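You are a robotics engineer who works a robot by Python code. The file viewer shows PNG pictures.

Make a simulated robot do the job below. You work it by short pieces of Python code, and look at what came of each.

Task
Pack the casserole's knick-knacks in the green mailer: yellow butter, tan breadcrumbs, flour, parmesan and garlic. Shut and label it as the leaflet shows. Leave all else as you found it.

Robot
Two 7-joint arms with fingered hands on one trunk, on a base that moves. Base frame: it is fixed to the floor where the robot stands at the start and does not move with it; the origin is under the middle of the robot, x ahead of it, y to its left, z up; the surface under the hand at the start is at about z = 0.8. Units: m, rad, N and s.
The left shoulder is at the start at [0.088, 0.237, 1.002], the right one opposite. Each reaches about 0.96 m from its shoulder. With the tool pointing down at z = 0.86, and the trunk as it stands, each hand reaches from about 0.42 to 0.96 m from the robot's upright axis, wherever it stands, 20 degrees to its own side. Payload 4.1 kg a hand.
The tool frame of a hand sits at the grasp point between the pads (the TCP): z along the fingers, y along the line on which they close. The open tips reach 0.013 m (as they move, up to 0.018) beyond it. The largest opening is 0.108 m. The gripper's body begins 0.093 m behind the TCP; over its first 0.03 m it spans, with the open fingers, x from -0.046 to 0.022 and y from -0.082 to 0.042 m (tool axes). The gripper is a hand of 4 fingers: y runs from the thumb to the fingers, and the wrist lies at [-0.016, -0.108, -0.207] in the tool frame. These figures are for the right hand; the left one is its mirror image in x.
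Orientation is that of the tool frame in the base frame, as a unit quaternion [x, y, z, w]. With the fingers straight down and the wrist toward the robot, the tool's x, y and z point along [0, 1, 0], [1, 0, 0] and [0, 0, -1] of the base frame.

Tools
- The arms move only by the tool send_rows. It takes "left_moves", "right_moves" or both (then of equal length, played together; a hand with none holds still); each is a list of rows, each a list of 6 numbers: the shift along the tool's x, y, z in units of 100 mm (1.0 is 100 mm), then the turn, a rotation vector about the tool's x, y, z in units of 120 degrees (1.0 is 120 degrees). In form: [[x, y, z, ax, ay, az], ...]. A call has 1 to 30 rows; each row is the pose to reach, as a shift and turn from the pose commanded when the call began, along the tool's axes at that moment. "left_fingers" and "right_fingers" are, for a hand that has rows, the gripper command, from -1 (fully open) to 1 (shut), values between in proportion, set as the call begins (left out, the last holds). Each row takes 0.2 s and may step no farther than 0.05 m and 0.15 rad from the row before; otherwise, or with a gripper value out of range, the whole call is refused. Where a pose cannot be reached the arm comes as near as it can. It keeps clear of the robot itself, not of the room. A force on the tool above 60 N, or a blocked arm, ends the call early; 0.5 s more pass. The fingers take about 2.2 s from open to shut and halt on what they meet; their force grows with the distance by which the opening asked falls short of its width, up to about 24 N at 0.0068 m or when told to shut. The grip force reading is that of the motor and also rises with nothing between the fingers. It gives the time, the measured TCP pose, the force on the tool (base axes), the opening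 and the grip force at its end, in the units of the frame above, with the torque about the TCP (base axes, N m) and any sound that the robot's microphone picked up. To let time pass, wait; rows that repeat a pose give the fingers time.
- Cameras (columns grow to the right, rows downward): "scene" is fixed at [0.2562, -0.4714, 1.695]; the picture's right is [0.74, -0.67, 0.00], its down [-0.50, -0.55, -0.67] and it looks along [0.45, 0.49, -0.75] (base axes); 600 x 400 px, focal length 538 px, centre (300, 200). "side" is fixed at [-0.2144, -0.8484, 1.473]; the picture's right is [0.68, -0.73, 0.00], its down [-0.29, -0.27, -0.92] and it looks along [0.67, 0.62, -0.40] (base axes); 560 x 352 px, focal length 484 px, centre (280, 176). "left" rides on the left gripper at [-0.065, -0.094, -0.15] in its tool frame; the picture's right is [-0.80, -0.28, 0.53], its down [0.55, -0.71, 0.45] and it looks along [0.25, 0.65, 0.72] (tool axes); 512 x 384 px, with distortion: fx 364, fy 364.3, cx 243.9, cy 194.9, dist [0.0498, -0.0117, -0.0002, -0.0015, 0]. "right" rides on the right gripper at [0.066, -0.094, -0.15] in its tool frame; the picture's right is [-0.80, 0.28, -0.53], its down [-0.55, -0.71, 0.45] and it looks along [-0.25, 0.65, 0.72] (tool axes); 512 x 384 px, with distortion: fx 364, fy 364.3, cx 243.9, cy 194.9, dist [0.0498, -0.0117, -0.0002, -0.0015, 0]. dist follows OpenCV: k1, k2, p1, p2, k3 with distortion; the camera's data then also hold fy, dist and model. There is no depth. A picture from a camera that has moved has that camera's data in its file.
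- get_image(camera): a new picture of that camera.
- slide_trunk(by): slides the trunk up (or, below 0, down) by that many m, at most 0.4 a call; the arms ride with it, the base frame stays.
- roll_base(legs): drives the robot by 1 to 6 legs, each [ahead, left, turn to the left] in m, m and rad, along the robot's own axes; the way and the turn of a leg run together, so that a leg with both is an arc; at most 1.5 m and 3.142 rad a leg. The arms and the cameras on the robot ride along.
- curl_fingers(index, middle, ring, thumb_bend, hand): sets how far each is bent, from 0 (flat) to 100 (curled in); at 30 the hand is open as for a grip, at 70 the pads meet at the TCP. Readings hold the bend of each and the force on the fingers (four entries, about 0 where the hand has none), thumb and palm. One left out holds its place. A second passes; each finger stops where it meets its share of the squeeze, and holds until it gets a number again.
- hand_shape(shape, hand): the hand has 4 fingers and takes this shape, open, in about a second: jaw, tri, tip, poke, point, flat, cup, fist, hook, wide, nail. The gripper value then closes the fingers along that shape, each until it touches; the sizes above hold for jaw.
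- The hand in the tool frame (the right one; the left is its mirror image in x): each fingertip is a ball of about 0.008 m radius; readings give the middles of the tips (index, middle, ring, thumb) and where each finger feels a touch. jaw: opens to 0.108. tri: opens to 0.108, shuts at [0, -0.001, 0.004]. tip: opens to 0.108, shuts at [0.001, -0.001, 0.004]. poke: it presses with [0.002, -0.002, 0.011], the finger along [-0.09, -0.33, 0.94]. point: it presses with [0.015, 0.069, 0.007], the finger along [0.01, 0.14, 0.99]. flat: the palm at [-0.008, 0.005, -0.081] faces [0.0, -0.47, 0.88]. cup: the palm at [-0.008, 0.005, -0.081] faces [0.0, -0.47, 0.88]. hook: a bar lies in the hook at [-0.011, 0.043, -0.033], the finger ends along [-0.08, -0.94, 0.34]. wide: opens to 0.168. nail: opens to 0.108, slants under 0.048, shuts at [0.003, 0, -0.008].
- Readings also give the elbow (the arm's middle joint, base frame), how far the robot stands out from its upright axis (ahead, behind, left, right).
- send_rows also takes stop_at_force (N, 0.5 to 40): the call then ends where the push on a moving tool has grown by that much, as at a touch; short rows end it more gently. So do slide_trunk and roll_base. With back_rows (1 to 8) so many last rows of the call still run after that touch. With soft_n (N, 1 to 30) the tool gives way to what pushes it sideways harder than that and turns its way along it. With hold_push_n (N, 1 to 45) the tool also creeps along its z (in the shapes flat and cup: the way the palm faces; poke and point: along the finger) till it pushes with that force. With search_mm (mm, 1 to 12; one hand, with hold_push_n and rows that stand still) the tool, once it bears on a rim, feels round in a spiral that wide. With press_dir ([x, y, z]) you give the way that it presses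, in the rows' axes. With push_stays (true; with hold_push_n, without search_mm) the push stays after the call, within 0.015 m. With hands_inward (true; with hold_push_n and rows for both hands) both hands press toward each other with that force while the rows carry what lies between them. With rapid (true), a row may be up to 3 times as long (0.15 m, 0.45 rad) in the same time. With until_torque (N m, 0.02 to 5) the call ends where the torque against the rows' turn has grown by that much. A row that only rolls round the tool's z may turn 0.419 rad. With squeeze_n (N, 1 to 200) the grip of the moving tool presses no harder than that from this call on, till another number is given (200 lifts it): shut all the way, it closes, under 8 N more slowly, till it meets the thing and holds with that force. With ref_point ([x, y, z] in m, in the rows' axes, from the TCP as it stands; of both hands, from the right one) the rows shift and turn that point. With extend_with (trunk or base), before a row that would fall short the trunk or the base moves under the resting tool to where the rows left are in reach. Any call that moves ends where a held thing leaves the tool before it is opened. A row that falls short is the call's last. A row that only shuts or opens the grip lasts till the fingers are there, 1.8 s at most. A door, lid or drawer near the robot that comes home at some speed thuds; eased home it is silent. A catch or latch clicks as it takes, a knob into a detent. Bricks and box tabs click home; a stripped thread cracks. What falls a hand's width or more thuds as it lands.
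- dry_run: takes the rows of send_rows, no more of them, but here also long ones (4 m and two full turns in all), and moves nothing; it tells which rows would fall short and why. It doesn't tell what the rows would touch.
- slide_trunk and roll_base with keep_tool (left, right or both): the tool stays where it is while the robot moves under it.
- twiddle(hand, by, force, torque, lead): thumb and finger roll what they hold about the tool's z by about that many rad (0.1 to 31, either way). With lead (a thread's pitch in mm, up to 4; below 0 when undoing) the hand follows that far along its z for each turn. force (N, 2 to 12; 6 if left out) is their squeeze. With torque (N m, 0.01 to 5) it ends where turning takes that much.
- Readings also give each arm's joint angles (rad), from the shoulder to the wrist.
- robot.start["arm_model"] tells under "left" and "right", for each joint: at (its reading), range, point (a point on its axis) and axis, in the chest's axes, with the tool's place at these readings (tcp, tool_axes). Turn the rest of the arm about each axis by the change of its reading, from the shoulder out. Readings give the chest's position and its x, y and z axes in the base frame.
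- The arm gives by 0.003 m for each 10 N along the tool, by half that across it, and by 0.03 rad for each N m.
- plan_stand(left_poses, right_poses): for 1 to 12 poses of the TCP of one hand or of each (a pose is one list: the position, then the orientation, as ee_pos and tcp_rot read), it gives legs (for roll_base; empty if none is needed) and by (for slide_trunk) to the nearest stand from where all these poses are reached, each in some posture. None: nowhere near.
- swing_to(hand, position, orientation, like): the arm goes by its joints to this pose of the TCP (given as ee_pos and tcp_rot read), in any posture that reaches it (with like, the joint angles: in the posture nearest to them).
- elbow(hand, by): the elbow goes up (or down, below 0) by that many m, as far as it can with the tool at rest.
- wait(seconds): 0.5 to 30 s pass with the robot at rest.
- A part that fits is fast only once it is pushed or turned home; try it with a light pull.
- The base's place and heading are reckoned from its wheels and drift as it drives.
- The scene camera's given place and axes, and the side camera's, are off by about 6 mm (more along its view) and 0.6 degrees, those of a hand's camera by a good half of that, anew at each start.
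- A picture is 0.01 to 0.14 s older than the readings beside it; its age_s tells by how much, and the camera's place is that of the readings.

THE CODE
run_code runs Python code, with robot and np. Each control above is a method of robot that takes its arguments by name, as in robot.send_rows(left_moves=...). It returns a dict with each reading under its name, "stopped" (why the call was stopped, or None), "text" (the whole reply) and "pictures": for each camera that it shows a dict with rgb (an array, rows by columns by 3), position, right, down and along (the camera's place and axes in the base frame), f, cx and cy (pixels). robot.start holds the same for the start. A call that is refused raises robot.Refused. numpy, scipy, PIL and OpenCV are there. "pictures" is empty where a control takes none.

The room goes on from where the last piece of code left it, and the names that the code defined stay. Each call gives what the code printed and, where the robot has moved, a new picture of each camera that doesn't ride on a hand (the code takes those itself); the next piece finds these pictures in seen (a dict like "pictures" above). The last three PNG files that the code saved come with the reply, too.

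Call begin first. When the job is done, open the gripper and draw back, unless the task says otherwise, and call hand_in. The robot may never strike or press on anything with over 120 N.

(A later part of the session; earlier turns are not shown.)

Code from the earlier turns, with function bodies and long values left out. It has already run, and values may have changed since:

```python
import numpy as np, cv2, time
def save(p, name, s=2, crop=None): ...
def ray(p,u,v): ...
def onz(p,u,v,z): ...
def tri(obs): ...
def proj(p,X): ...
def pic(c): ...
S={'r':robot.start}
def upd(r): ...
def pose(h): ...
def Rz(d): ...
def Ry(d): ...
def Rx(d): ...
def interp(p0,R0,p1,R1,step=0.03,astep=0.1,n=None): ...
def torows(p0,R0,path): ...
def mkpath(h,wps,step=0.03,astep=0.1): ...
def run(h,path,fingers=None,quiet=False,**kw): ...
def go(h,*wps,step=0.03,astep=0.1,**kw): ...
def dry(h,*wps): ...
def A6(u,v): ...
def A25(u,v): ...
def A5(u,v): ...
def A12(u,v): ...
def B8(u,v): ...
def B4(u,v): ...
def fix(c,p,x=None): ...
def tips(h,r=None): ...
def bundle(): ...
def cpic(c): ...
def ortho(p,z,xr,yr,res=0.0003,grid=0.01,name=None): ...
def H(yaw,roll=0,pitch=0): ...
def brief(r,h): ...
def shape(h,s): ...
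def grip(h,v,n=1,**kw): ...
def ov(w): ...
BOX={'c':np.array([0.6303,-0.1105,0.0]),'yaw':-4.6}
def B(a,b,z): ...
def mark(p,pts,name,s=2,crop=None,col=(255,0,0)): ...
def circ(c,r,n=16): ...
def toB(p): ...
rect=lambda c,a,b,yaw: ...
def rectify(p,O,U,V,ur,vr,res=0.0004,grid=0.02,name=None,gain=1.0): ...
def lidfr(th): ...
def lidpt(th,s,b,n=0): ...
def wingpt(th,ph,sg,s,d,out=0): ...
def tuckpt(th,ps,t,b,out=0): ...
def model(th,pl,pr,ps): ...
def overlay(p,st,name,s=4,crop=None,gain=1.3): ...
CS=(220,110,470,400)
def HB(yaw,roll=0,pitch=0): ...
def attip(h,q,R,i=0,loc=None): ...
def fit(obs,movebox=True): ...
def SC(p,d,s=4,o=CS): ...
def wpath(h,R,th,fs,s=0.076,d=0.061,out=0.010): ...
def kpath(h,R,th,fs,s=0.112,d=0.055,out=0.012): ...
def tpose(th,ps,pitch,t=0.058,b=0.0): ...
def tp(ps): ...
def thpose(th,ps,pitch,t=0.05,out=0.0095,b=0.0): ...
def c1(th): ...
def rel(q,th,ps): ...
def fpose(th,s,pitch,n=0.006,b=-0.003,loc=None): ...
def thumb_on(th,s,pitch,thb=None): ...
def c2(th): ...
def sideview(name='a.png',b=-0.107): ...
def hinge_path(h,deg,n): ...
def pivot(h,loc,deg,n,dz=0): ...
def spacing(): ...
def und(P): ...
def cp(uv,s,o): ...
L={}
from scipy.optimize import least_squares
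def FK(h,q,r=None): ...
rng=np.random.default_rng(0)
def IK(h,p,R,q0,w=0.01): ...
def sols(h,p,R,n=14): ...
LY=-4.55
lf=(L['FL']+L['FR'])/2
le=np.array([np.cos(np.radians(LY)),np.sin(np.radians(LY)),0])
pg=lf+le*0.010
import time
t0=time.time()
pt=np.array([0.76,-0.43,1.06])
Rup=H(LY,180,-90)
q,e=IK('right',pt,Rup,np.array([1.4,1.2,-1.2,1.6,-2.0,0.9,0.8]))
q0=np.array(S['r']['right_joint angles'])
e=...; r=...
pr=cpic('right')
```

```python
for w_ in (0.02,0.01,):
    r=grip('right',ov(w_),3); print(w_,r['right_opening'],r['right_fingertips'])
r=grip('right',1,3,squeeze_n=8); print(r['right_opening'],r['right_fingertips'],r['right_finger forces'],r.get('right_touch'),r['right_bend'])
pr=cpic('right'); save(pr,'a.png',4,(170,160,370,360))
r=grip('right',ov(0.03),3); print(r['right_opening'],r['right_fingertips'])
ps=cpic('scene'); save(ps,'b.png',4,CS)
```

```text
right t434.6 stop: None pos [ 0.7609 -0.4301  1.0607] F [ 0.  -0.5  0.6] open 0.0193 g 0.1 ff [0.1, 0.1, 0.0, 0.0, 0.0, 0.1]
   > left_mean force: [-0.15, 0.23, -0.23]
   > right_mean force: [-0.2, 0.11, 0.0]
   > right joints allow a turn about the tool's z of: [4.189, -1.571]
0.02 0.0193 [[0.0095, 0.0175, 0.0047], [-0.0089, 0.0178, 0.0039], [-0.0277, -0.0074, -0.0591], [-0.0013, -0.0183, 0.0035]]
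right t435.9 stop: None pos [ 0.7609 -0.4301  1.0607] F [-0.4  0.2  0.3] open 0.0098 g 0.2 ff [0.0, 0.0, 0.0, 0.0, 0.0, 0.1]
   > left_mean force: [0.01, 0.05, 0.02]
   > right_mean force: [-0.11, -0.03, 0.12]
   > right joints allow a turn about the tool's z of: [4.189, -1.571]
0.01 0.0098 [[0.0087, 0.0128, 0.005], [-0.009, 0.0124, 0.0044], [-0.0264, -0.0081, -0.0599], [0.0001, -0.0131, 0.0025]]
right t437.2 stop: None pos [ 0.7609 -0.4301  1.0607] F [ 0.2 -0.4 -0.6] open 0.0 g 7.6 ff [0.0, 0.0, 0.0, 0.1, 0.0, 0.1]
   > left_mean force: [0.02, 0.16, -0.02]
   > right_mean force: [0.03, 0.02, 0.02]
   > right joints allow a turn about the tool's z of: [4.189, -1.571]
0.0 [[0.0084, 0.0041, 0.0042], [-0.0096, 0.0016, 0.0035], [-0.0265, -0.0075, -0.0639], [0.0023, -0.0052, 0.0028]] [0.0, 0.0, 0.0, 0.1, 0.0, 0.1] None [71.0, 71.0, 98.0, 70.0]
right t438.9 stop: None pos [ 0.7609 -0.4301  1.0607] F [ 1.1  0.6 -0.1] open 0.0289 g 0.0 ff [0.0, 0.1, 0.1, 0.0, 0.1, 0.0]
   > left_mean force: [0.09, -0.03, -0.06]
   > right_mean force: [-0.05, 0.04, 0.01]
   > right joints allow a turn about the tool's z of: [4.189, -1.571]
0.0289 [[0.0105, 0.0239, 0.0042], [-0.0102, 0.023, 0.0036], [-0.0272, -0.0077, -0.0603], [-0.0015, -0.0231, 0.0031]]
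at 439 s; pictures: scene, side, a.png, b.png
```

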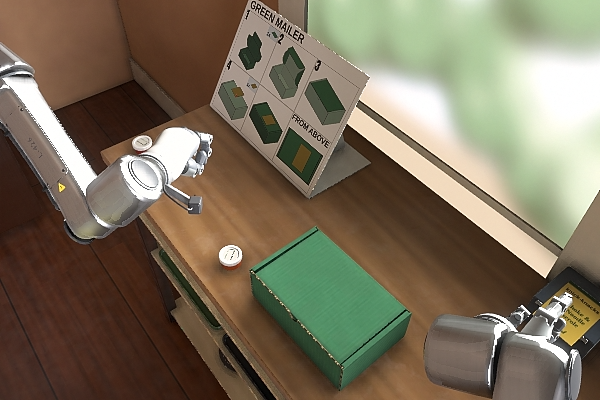

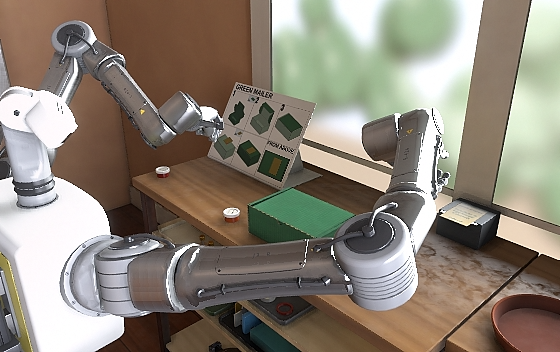

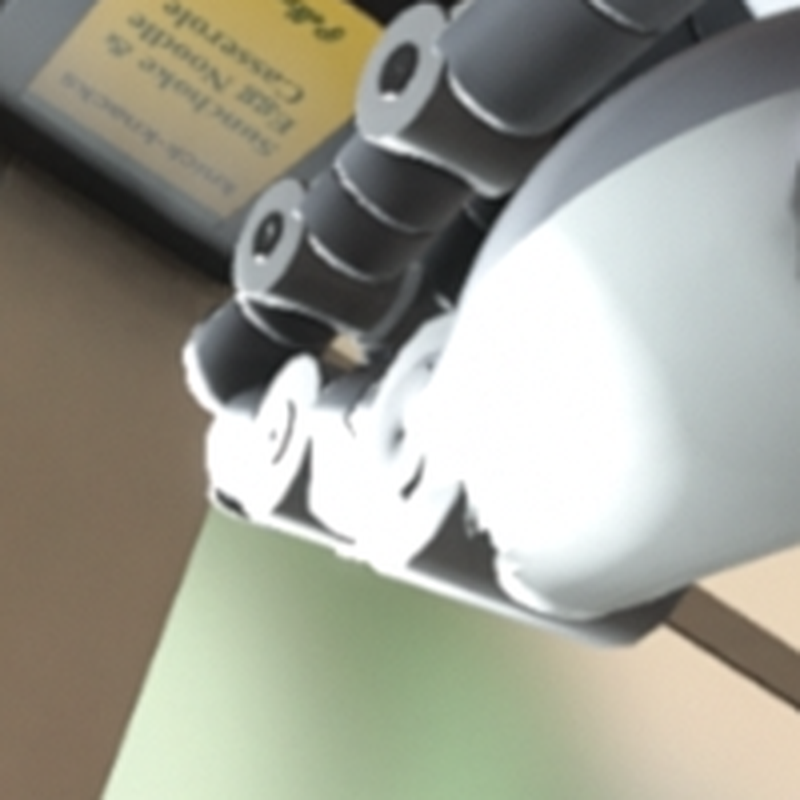

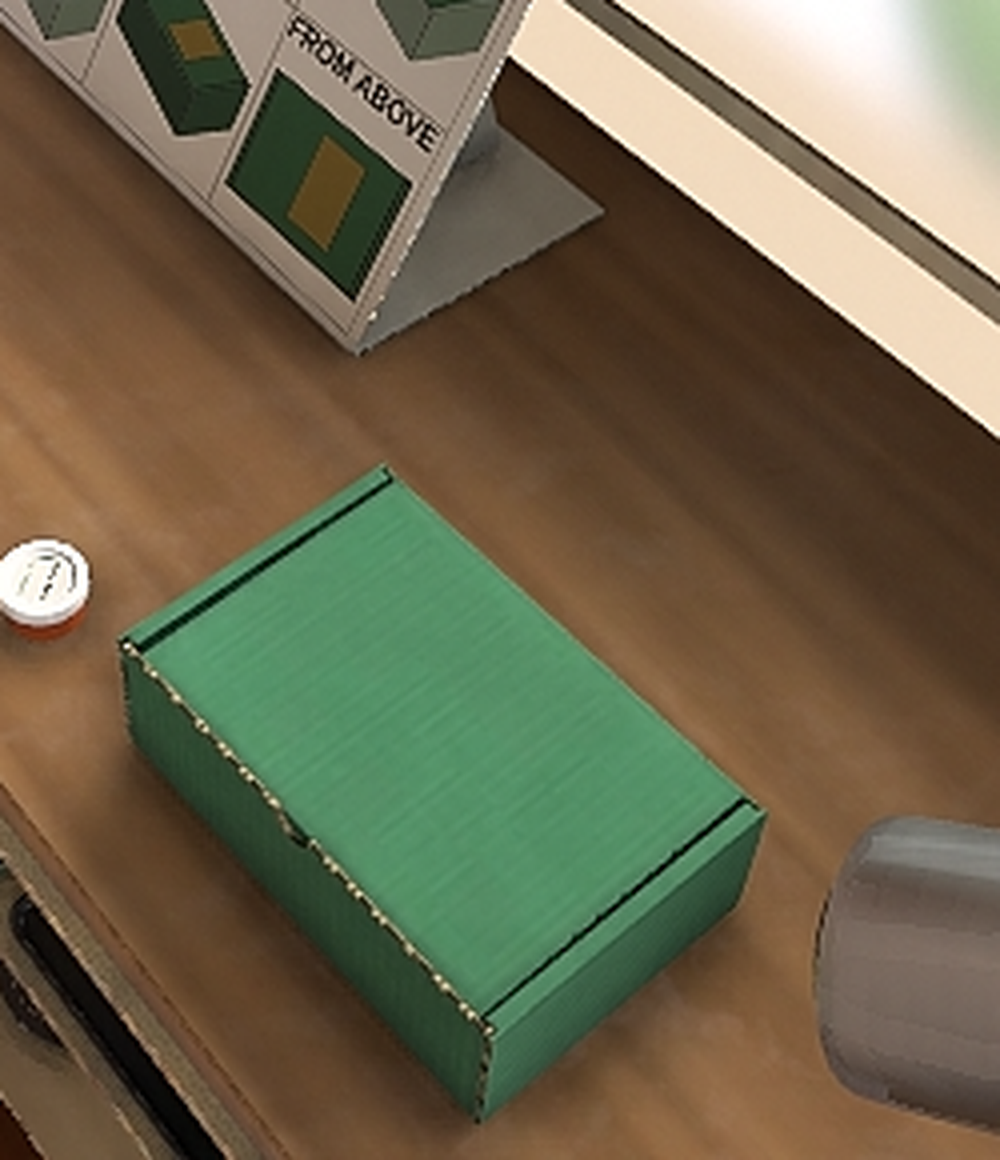

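```python
o=SC(ps,dict(FRt=(494,1030),FRb=(480,1122),BRt=(768,812),BRb=(741,905),BLt=(384,463),FLt=(118,640),FLb=(130,742)),s=4,o=CS)
fit(o,movebox=True); print(BOX)
pre=lf-le*0.04
w=[(pre+np.array([-0.02,0,0.05]),Rup),(pre+np.array([0,0,0.0]),Rup)]
dry('right',*w)
r=go('right',w[0]); r=go('right',w[1],stop_at_force=5); r=go('right',w[1]); print(r['right_elbow'],r['right_joint angles'])
P3=cpic('right'); mark(P3,[L['FL'],L['FR'],L['BL'],L['barL'],L['barR']]+list(tips('right')),'a.png',2)
```

```text
box [ 0.6396 -0.1249 -2.2885] angles [ 0. 93. 91. 90.] res [ 0.2  1.1  0.4 -0.1 -1.2 -0.9 -1.9 -0.3  0.1  1.   1.4  0.   1.1 -0.3]
{'c': array([ 0.6396, -0.1249,  0.    ]), 'yaw': np.float64(-2.2884927458150055)}
every row is in reach
right fingertips at the last pose, as now bent (base frame): [[0.831, -0.437, 0.854], [0.832, -0.417, 0.854], [0.77, -0.395, 0.884], [0.831, -0.426, 0.9]]
right t441.1 stop: None pos [ 0.8077 -0.4238  0.9245] F [ 0.2 -0.3  0.6] open 0.0289 g 0.0 ff [0.0, 0.0, 0.0, 0.0, 0.0, 0.0]
   > right joints allow a turn about the tool's z of: [3.84, -2.094]
right t443.7 stop: None pos [ 0.8284 -0.4286  0.8786] F [0.4 0.2 0.6] open 0.0289 g 0.2 ff [0.0, 0.0, 0.0, 0.1, 0.1, 0.0]
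   > right joints allow a turn about the tool's z of: [4.014, -2.094]
right t444.4 stop: None pos [ 0.828  -0.4282  0.8781] F [ 0.  -0.1 -0.8] open 0.0289 g 0.1 ff [0.0, 0.0, 0.0, 0.1, 0.1, 0.0]
   > right joints allow a turn about the tool's z of: [4.014, -2.094]
[0.3246, -0.5371, 1.0321] [1.243, 1.264, -1.187, 1.384, -2.047, 0.74, 0.717]
at 444 s; pictures: scene, side, a.png
```

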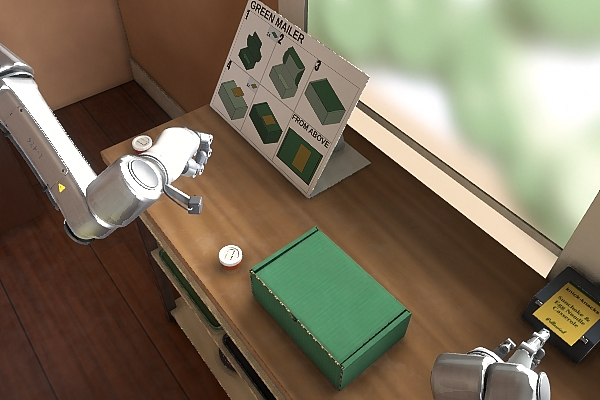

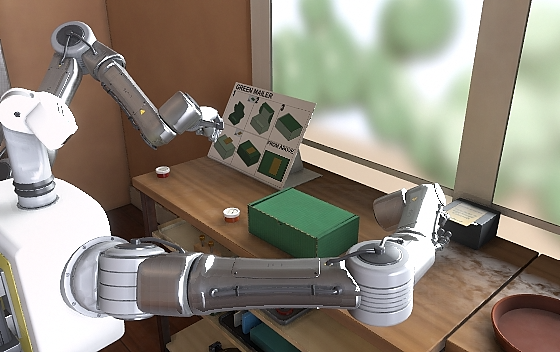

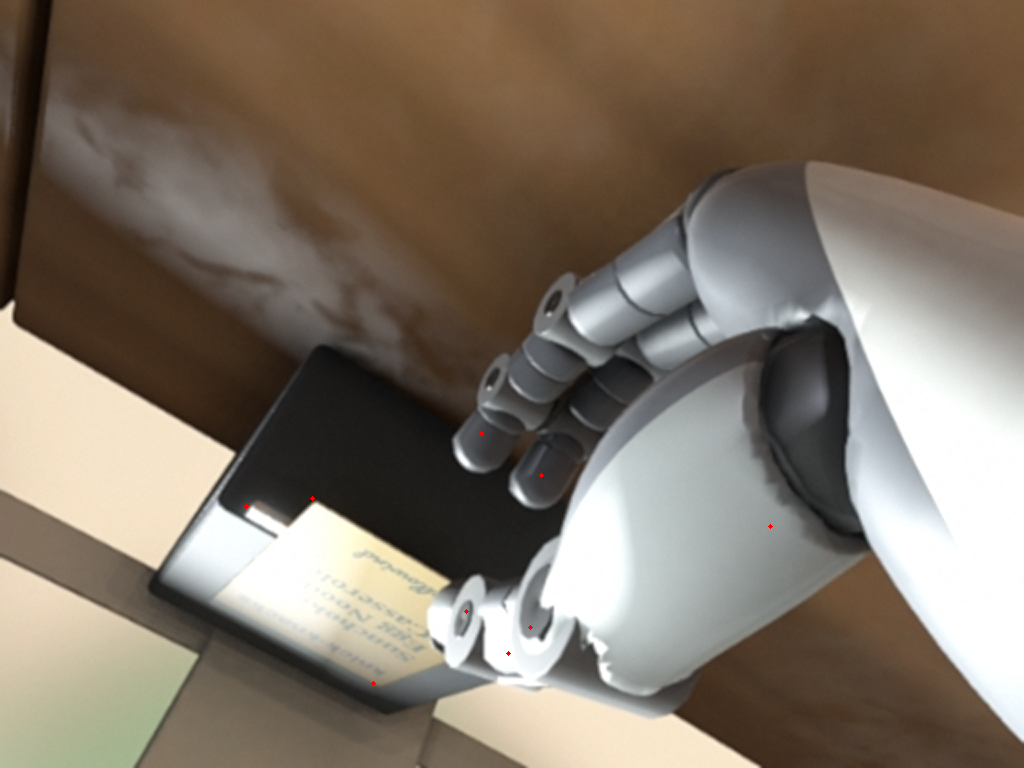

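```python
pgr=lf+le*0.008+np.array([0,0,-0.0005])
r=go('right',(pgr,Rup),step=0.01,stop_at_force=3); r=go('right',(pgr,Rup))
print(pose('right')[0]-pgr, (pose('right')[1].inv()*Rup).as_rotvec())
print(tips('right').round(4))
P4=cpic('right'); mark(P4,[L['FL'],L['FR'],L['BL'],L['barL'],L['barR']]+list(tips('right')),'a.png',2)
ps=cpic('scene'); save(ps,'b.png',8,(505,250,600,380))
```

```text
right t446.8 stop: None pos [ 0.8758 -0.4307  0.8754] F [-1.2  0.5 -0.1] open 0.0289 g 0.0 ff [0.0, 0.0, 0.1, 0.1, 0.0, 0.0]
   > right joints allow a turn about the tool's z of: [5.411, -2.094]
right t447.4 stop: None pos [ 0.8749 -0.433   0.8772] F [ 0.6 -0.3 -0.2] open 0.0289 g 0.0 ff [0.0, 0.1, 0.0, 0.1, 0.1, 0.0]
   > right joints allow a turn about the tool's z of: [5.411, -2.094]
[-0.0011 -0.0024  0.0007] [-0.001   0.0004  0.001 ]
[[ 0.8783 -0.4438  0.8533]
 [ 0.8793 -0.4231  0.8542]
 [ 0.8169 -0.4011  0.8848]
 [ 0.8781 -0.4317  0.9003]]
at 447 s; pictures: scene, side, a.png, b.png
```

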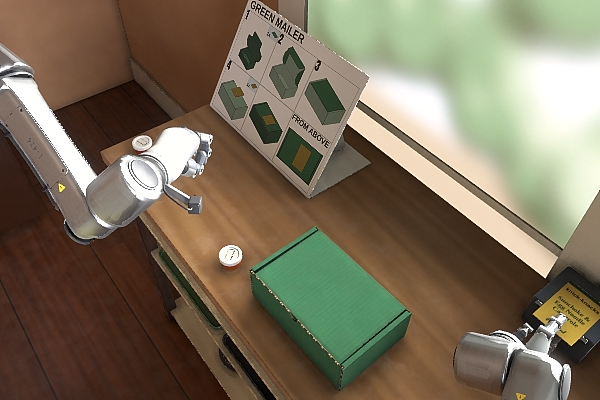

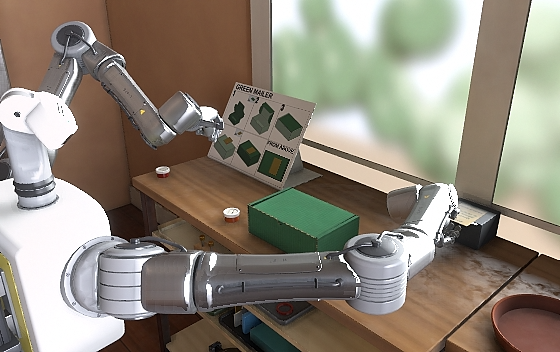

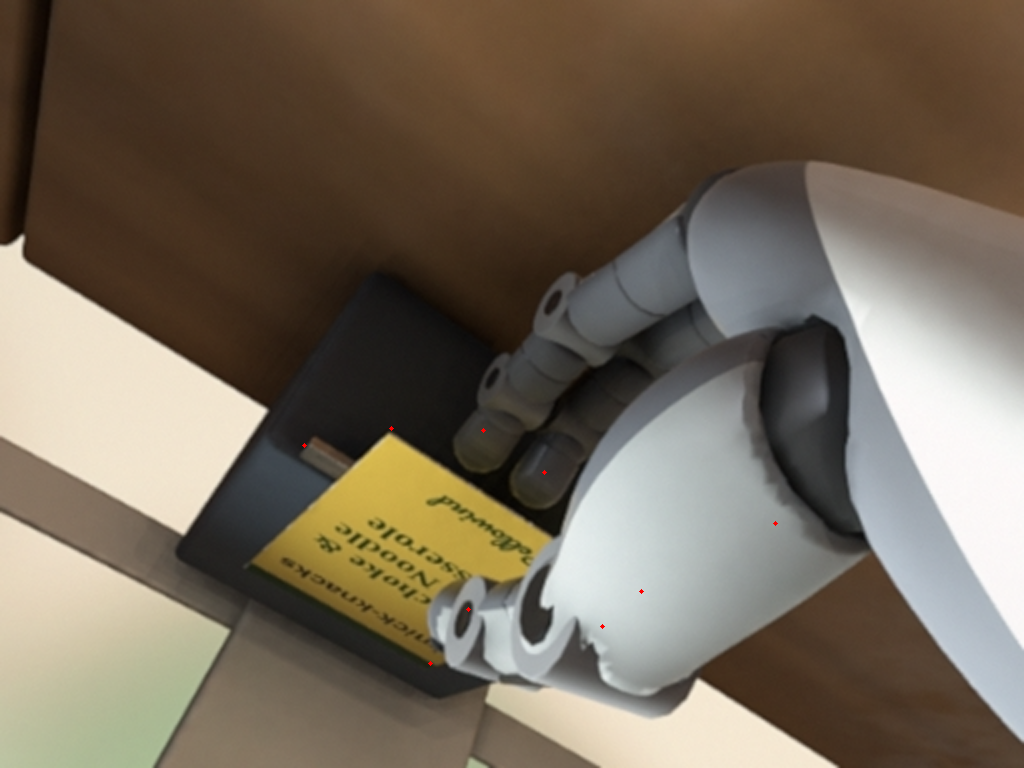

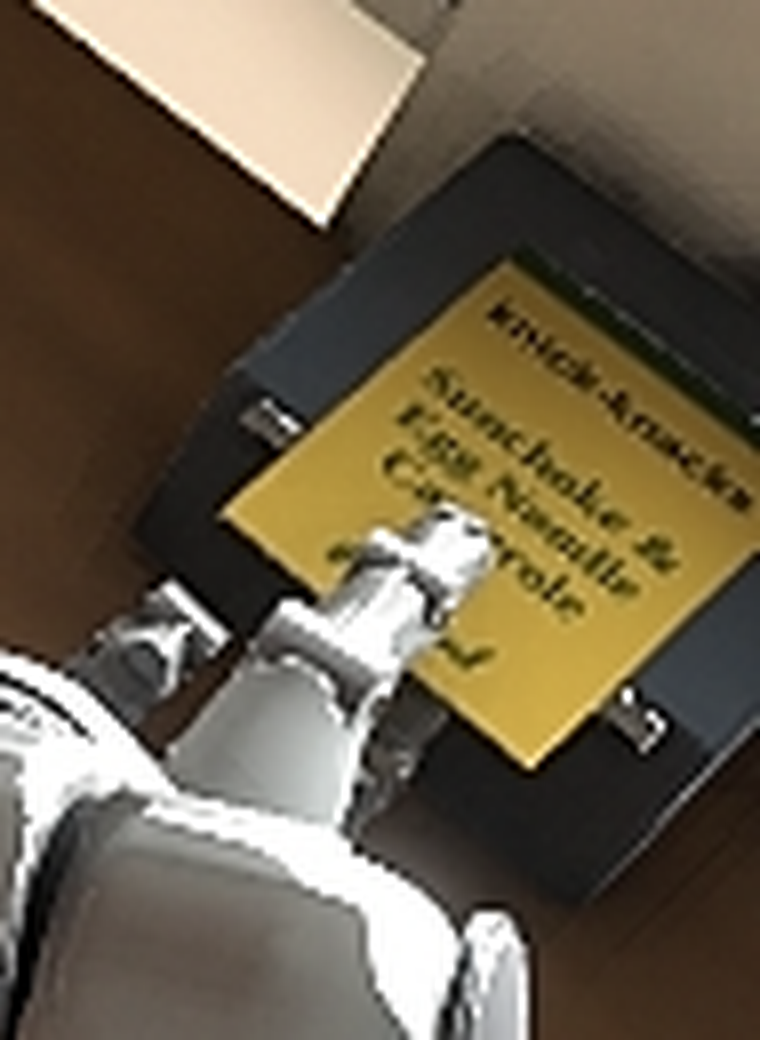

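```python
r=go('right',(pgr+np.array([0.0005,0.001,0.0]),Rup))
print(pose('right')[0]-pgr)
r=grip('right',1,6,squeeze_n=7); print(r['right_opening'],r['right_fingertips'],r['right_finger forces'],r.get('right_touch'),r['right_bend'])
P5=cpic('right'); save(P5,'a.png',2); G0=pose('right')
ps=cpic('scene'); save(ps,'b.png',8,(505,250,600,380))
```

```text
right t448.1 stop: None pos [ 0.8786 -0.4292  0.8764] F [-0.5  0.   0. ] open 0.0289 g 0.1 ff [0.0, 0.0, 0.0, 0.1, 0.1, 0.0]
   > right joints allow a turn about the tool's z of: [5.411, -2.094]
[ 0.0026  0.0014 -0.0001]
right t450.8 stop: None pos [ 0.8785 -0.4292  0.8764] F [-0.2 -0.4  0.3] open 0.0 g 6.7 ff [3.9, 2.1, 0.1, 0.0, 6.2, 0.0]
   > left_mean force: [-0.25, 0.05, -0.16]
   > right_mean force: [0.01, 0.08, 0.17]
   > right_touch: [[0.0103, -0.0016, 0.0038], [-0.0097, 0.0008, 0.0027], -, [0.003, -0.0009, 0.0046]]
   > right joints allow a turn about the tool's z of: [5.411, -2.094]
0.0 [[0.0105, 0.0049, 0.0036], [-0.0101, 0.0063, 0.0031], [-0.0269, -0.0062, -0.0704], [0.0014, -0.0071, 0.0027]] [3.9, 2.1, 0.1, 0.0, 6.2, 0.0] [[0.0103, -0.0016, 0.0038], [-0.0097, 0.0008, 0.0027], None, [0.003, -0.0009, 0.0046]] [70.0, 70.0, 100.0, 70.0]
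at 451 s; pictures: scene, side, a.png, b.png
```

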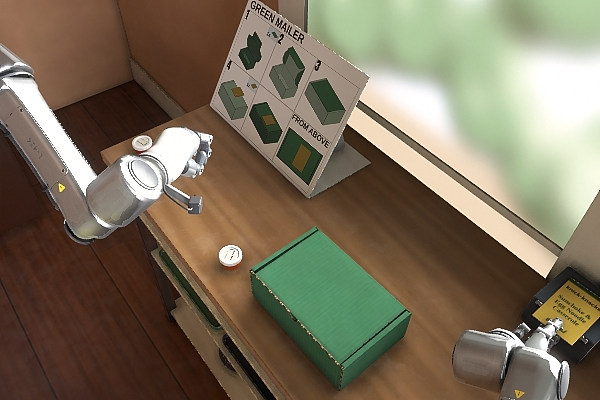

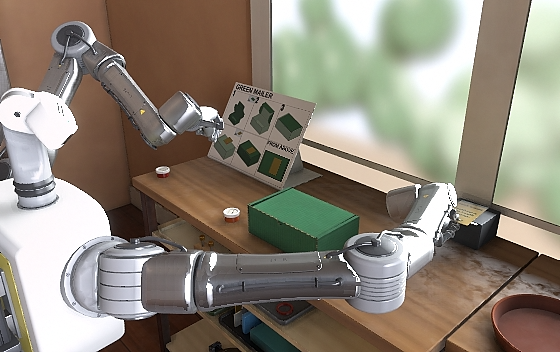

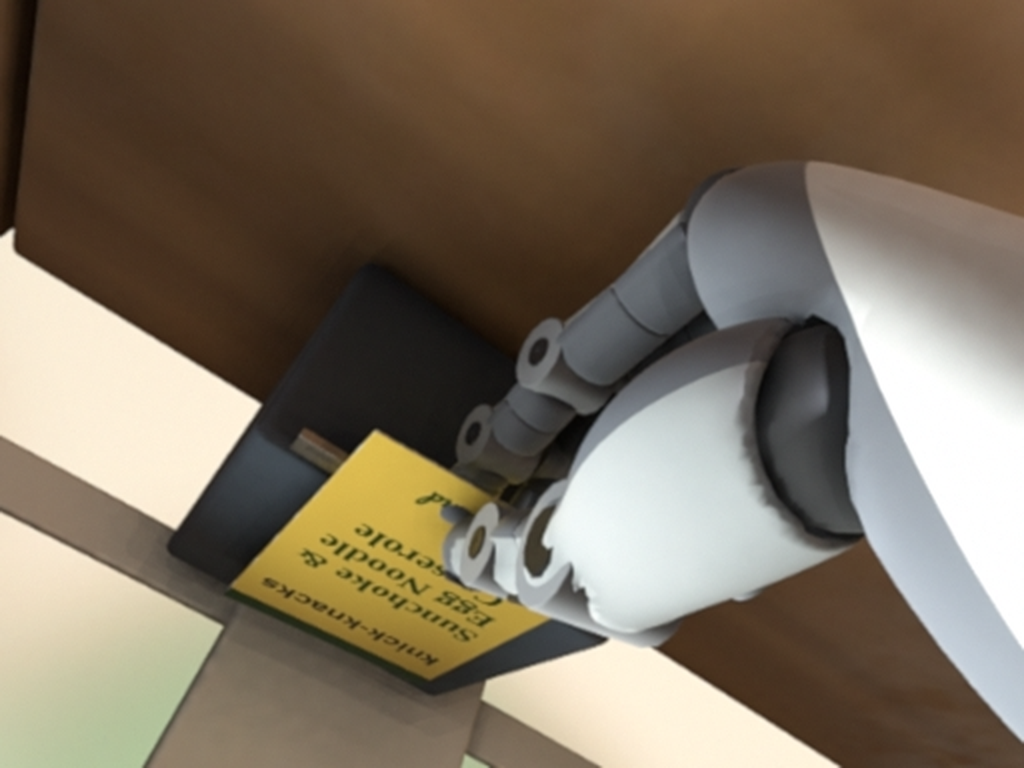

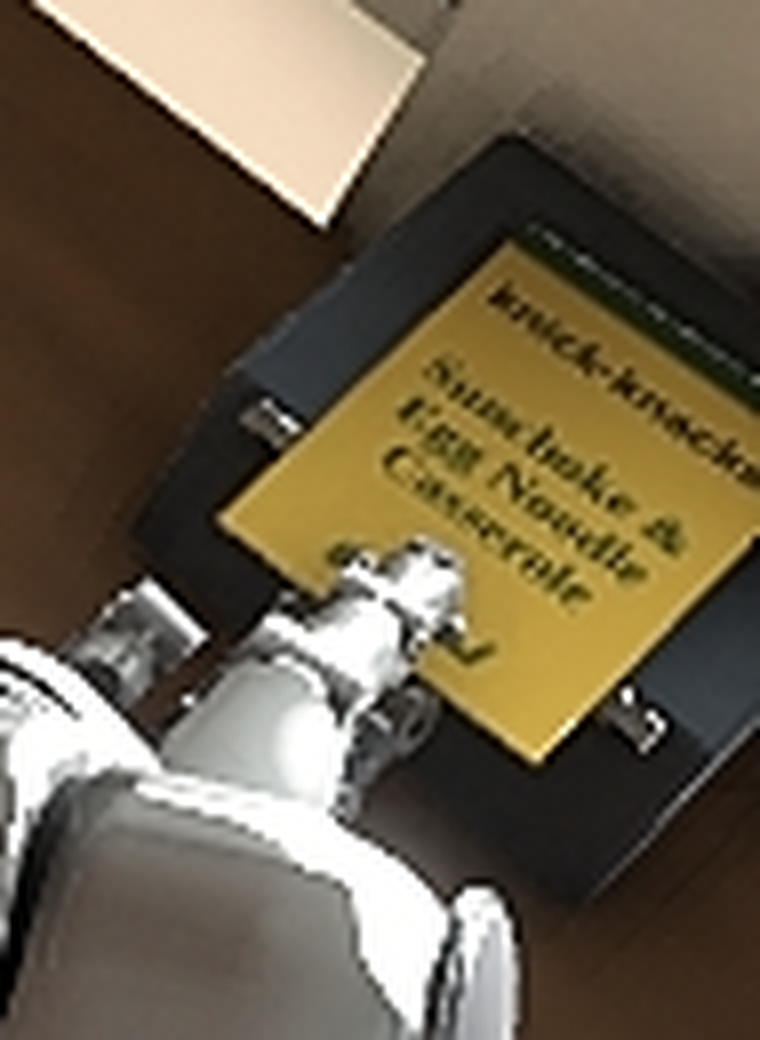

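```python
p,R=pose('right')
r=go('right',(p+np.array([0,0,0.015])-le*0.005,Rup),step=0.003,stop_at_force=4); print(r['right_fingertips'],r['right_finger forces'],r.get('right_touch'))
P6=cpic('right'); save(P6,'a.png',2)
ps=cpic('scene'); save(ps,'b.png',8,(505,250,600,380))
pd=cpic('side'); save(pd,'c.png',10,(425,185,515,260))
```

```text
right t452.5 stop: None pos [ 0.8745 -0.4262  0.8917] F [ 0.  -0.6 -0.2] open 0.0 g 7.0 ff [3.9, 2.0, 0.0, 0.0, 5.9, 0.0]
   > right_touch: [[0.0085, -0.0014, 0.0045], [-0.0098, 0.0006, 0.0031], -, [0.0021, -0.0004, 0.0036]]
   > right joints allow a turn about the tool's z of: [5.411, -2.094]
[[0.0105, 0.0049, 0.0036], [-0.0096, 0.0072, 0.0035], [-0.0279, -0.0037, -0.0711], [0.0014, -0.0071, 0.0027]] [3.9, 2.0, 0.0, 0.0, 5.9, 0.0] [[0.0085, -0.0014, 0.0045], [-0.0098, 0.0006, 0.0031], None, [0.0021, -0.0004, 0.0036]]
at 452 s; pictures: scene, side, a.png, b.png, c.png
```

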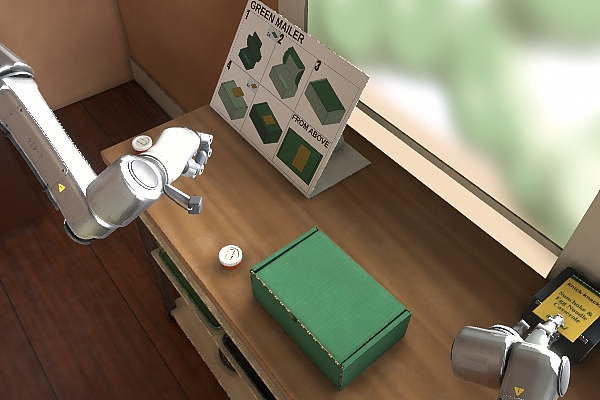

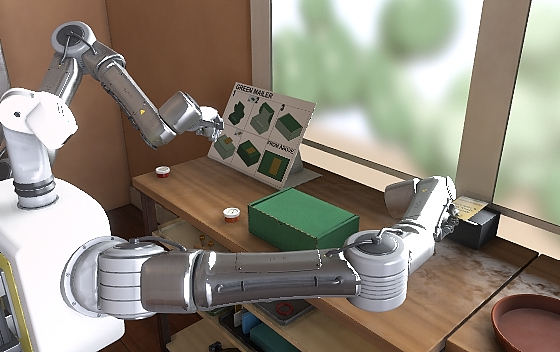

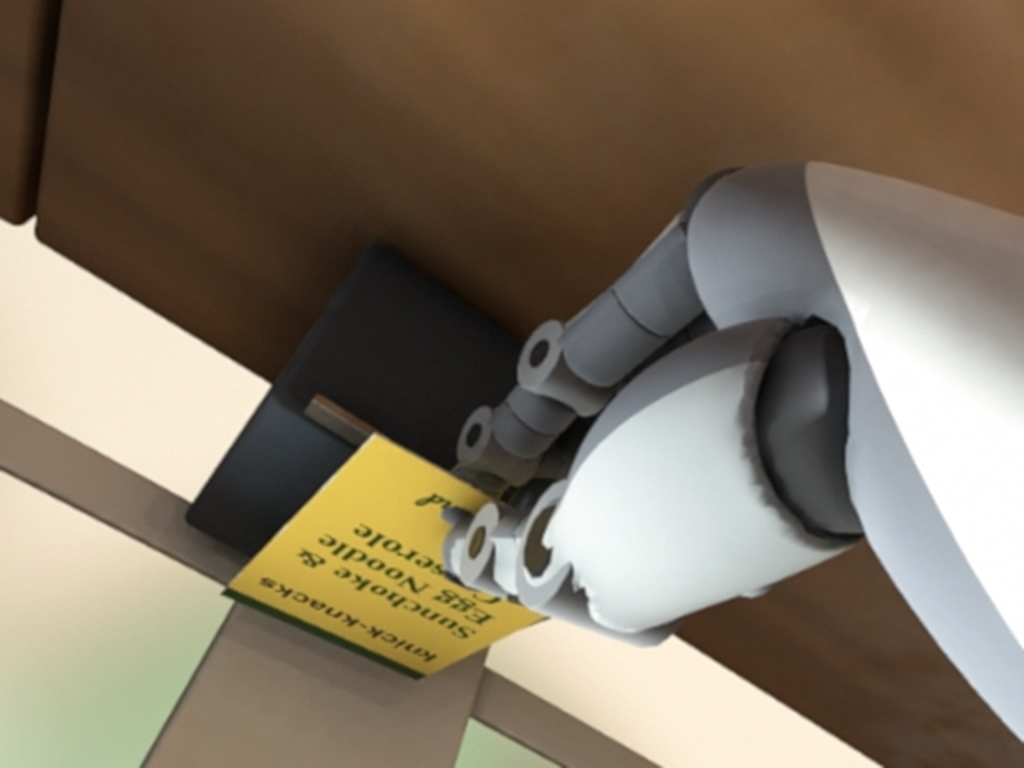

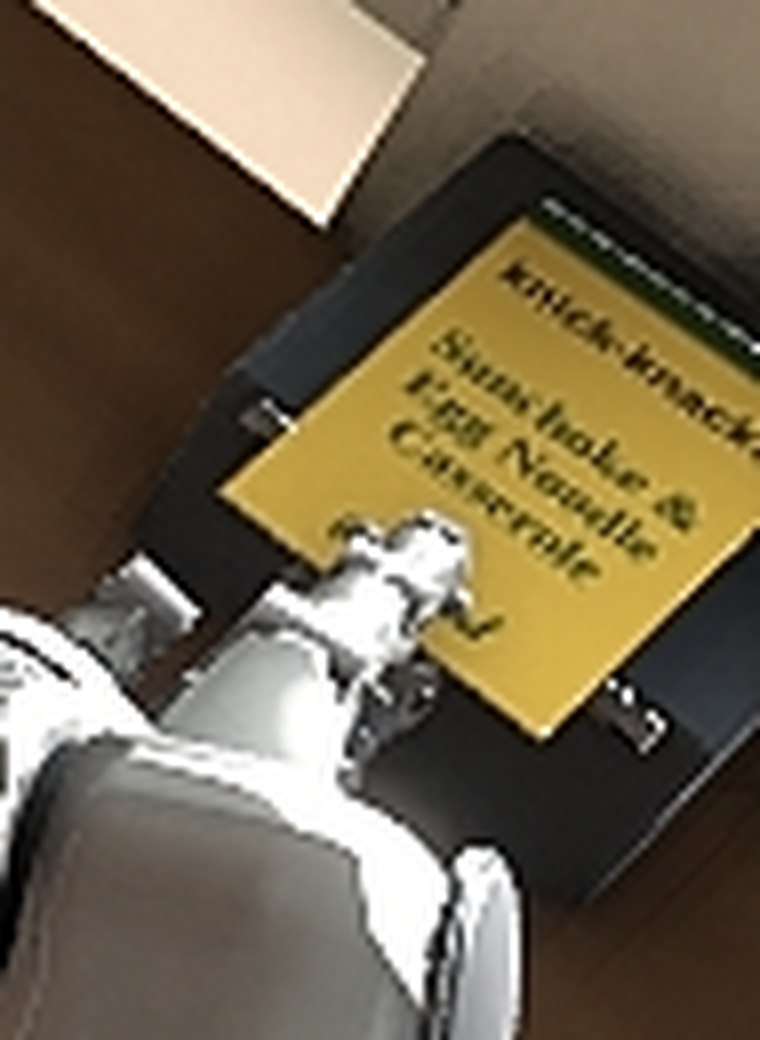

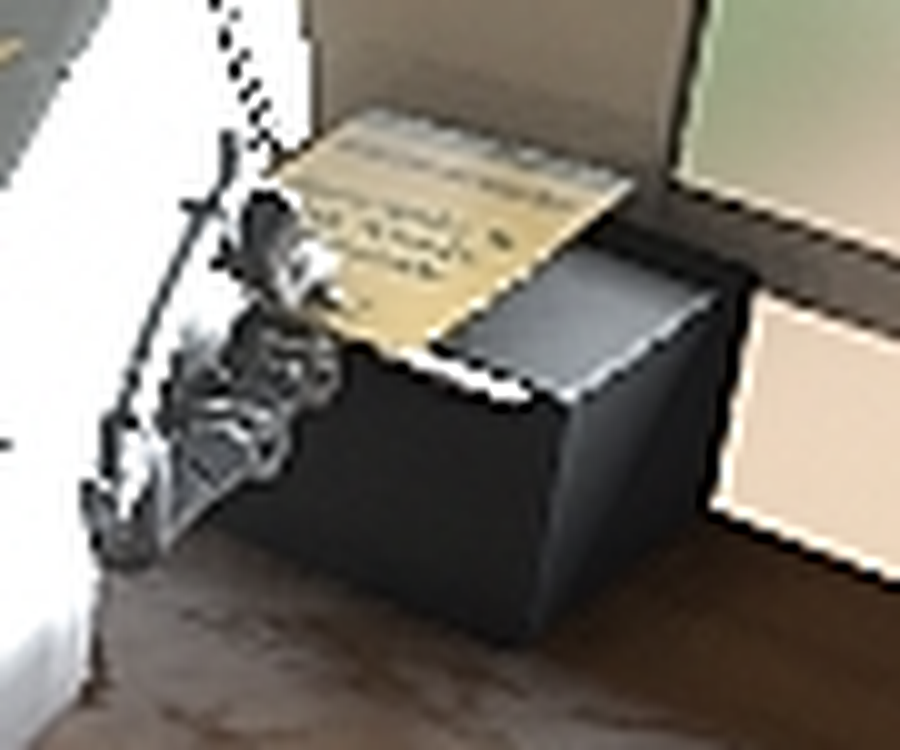

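```python
p,R=pose('right')
Rb=HB(0,180,-100)
ws=[(p+np.array([-0.03,0,0.05]),Rup),(np.array([0.75,-0.33,0.98]),H(LY,180,-95)),(B(-0.043,-0.020,0.975),Rb)]
dry('right',*ws)
dry('right',*(ws+[(B(-0.043,-0.020,0.915),HB(0,180,-112)),(B(-0.10,-0.020,0.915),HB(0,180,-112))]))
r=go('right',*ws,step=0.015,astep=0.05); print(r['right_elbow'],r['right_joint angles'],r['right_finger forces'])
P6=cpic('right'); save(P6,'a.png',2)
ps=cpic('scene'); save(ps,'b.png',4,CS)
```

```text
every row is in reach
right fingertips at the last pose, as now bent (base frame): [[0.597, -0.152, 0.969], [0.597, -0.133, 0.967], [0.526, -0.113, 0.99], [0.598, -0.145, 0.981]]
every row is in reach
right fingertips at the last pose, as now bent (base frame): [[0.539, -0.15, 0.908], [0.539, -0.131, 0.906], [0.474, -0.111, 0.945], [0.543, -0.142, 0.92]]
right t460.0 stop: None pos [ 0.5956 -0.1426  0.9742] F [-0.7  0.  -1.3] open 0.0 g 6.6 ff [3.5, 2.0, 0.0, 0.0, 5.3, 0.0]
   > right_touch: [[0.0091, -0.0013, 0.0039], [-0.0103, -0.0001, 0.0028], -, [0.0023, -0.0015, 0.0032]]
   > right joints allow a turn about the tool's z of: [2.967, -2.443]
[0.3898, -0.4501, 1.1265] [1.655, 1.051, -1.133, 2.126, -1.962, 1.585, 1.464] [3.5, 2.0, 0.0, 0.0, 5.3, 0.0]
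at 460 s; pictures: scene, side, a.png, b.png
```

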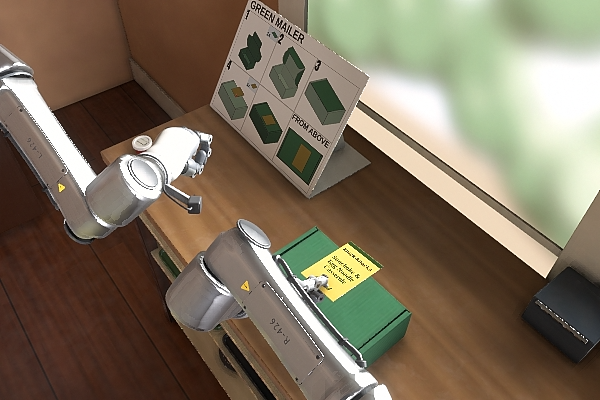

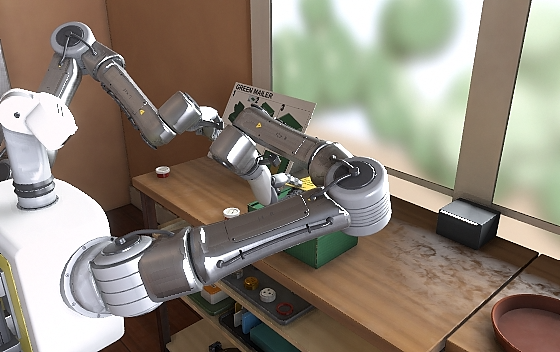

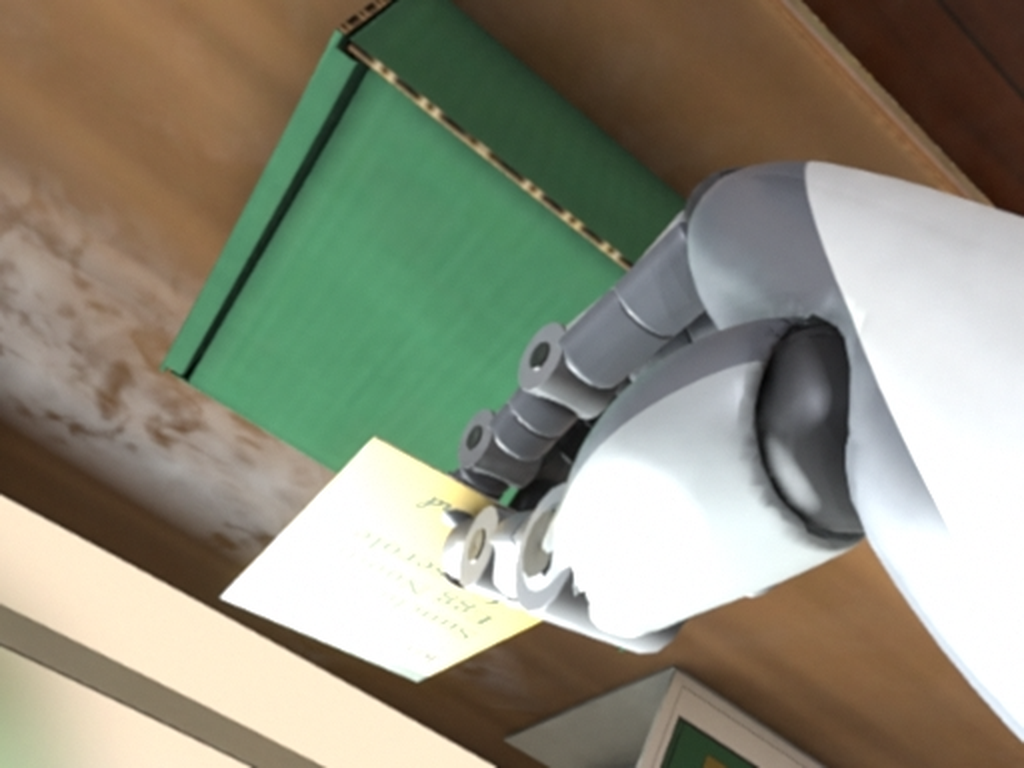

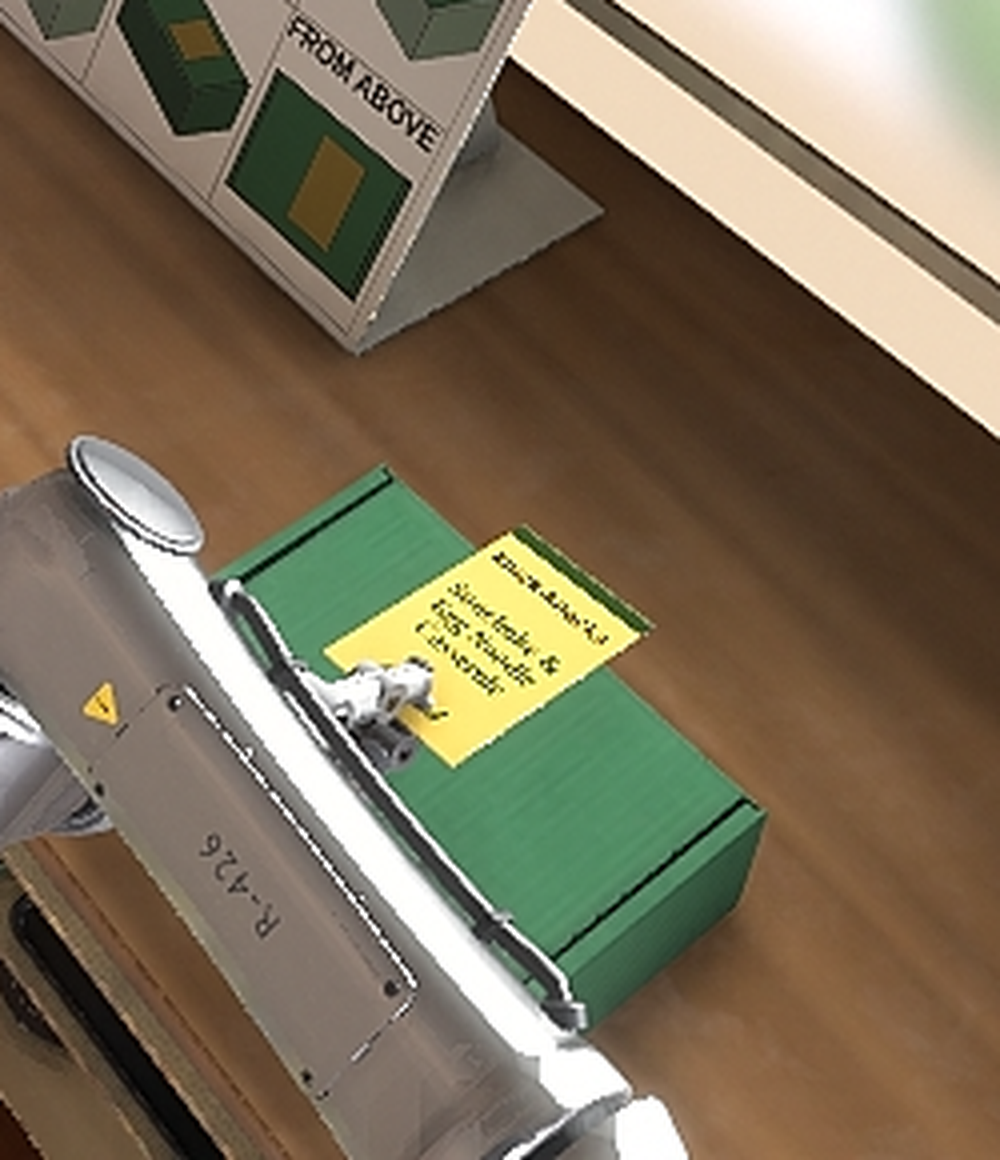

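```python
shape('left','poke')
Rl=HB(-75,0,-22)
ws=[(np.array([0.62,0.10,1.0]),H(-20,0,-22)),(B(0.02,0.13,0.955),Rl)]
dry('left',*ws)
r=go('left',*ws); print(r['left_elbow'],r['left_joint angles'],r['right_finger forces'])
PL=cpic('left'); save(PL,'a.png',2)
PR=cpic('right'); save(PR,'c.png',2)
PS=cpic('scene'); save(PS,'b.png',8,(285,225,405,325))
```

```text
[[-0.0021  0.0068  0.0048]
 [ 0.0095 -0.0033 -0.0493]
 [ 0.0263 -0.0083 -0.0539]
 [-0.0073 -0.0011 -0.0429]]
every row is in reach
left fingertips at the last pose, as now bent (base frame): [[0.667, -0.005, 0.954], [0.672, 0.027, 1.001], [0.687, 0.036, 1.003], [0.656, 0.018, 0.996]]
left t467.0 stop: None pos [0.6698 0.0025 0.9563] F [ 0.9 -0.3  0.3] open 0.0 g 0.2 ff [0.0, 0.0, 0.0, 0.0, 0.0, 0.1]
   > right_touch: [[0.009, -0.0012, 0.0047], [-0.0096, -0.0001, 0.0025], -, [0.0029, -0.0005, 0.0025]]
   > left joints allow a turn about the tool's z of: [5.585, -3.665]
  !! off target 0.0054 m 0.004 rad
[0.3798, 0.3551, 1.2436] [2.161, 0.864, -2.367, 1.688, 0.756, 0.569, 1.166] [3.4, 1.8, 0.1, 0.0, 5.2, 0.0]
at 467 s; pictures: scene, side, a.png, c.png, b.png
```

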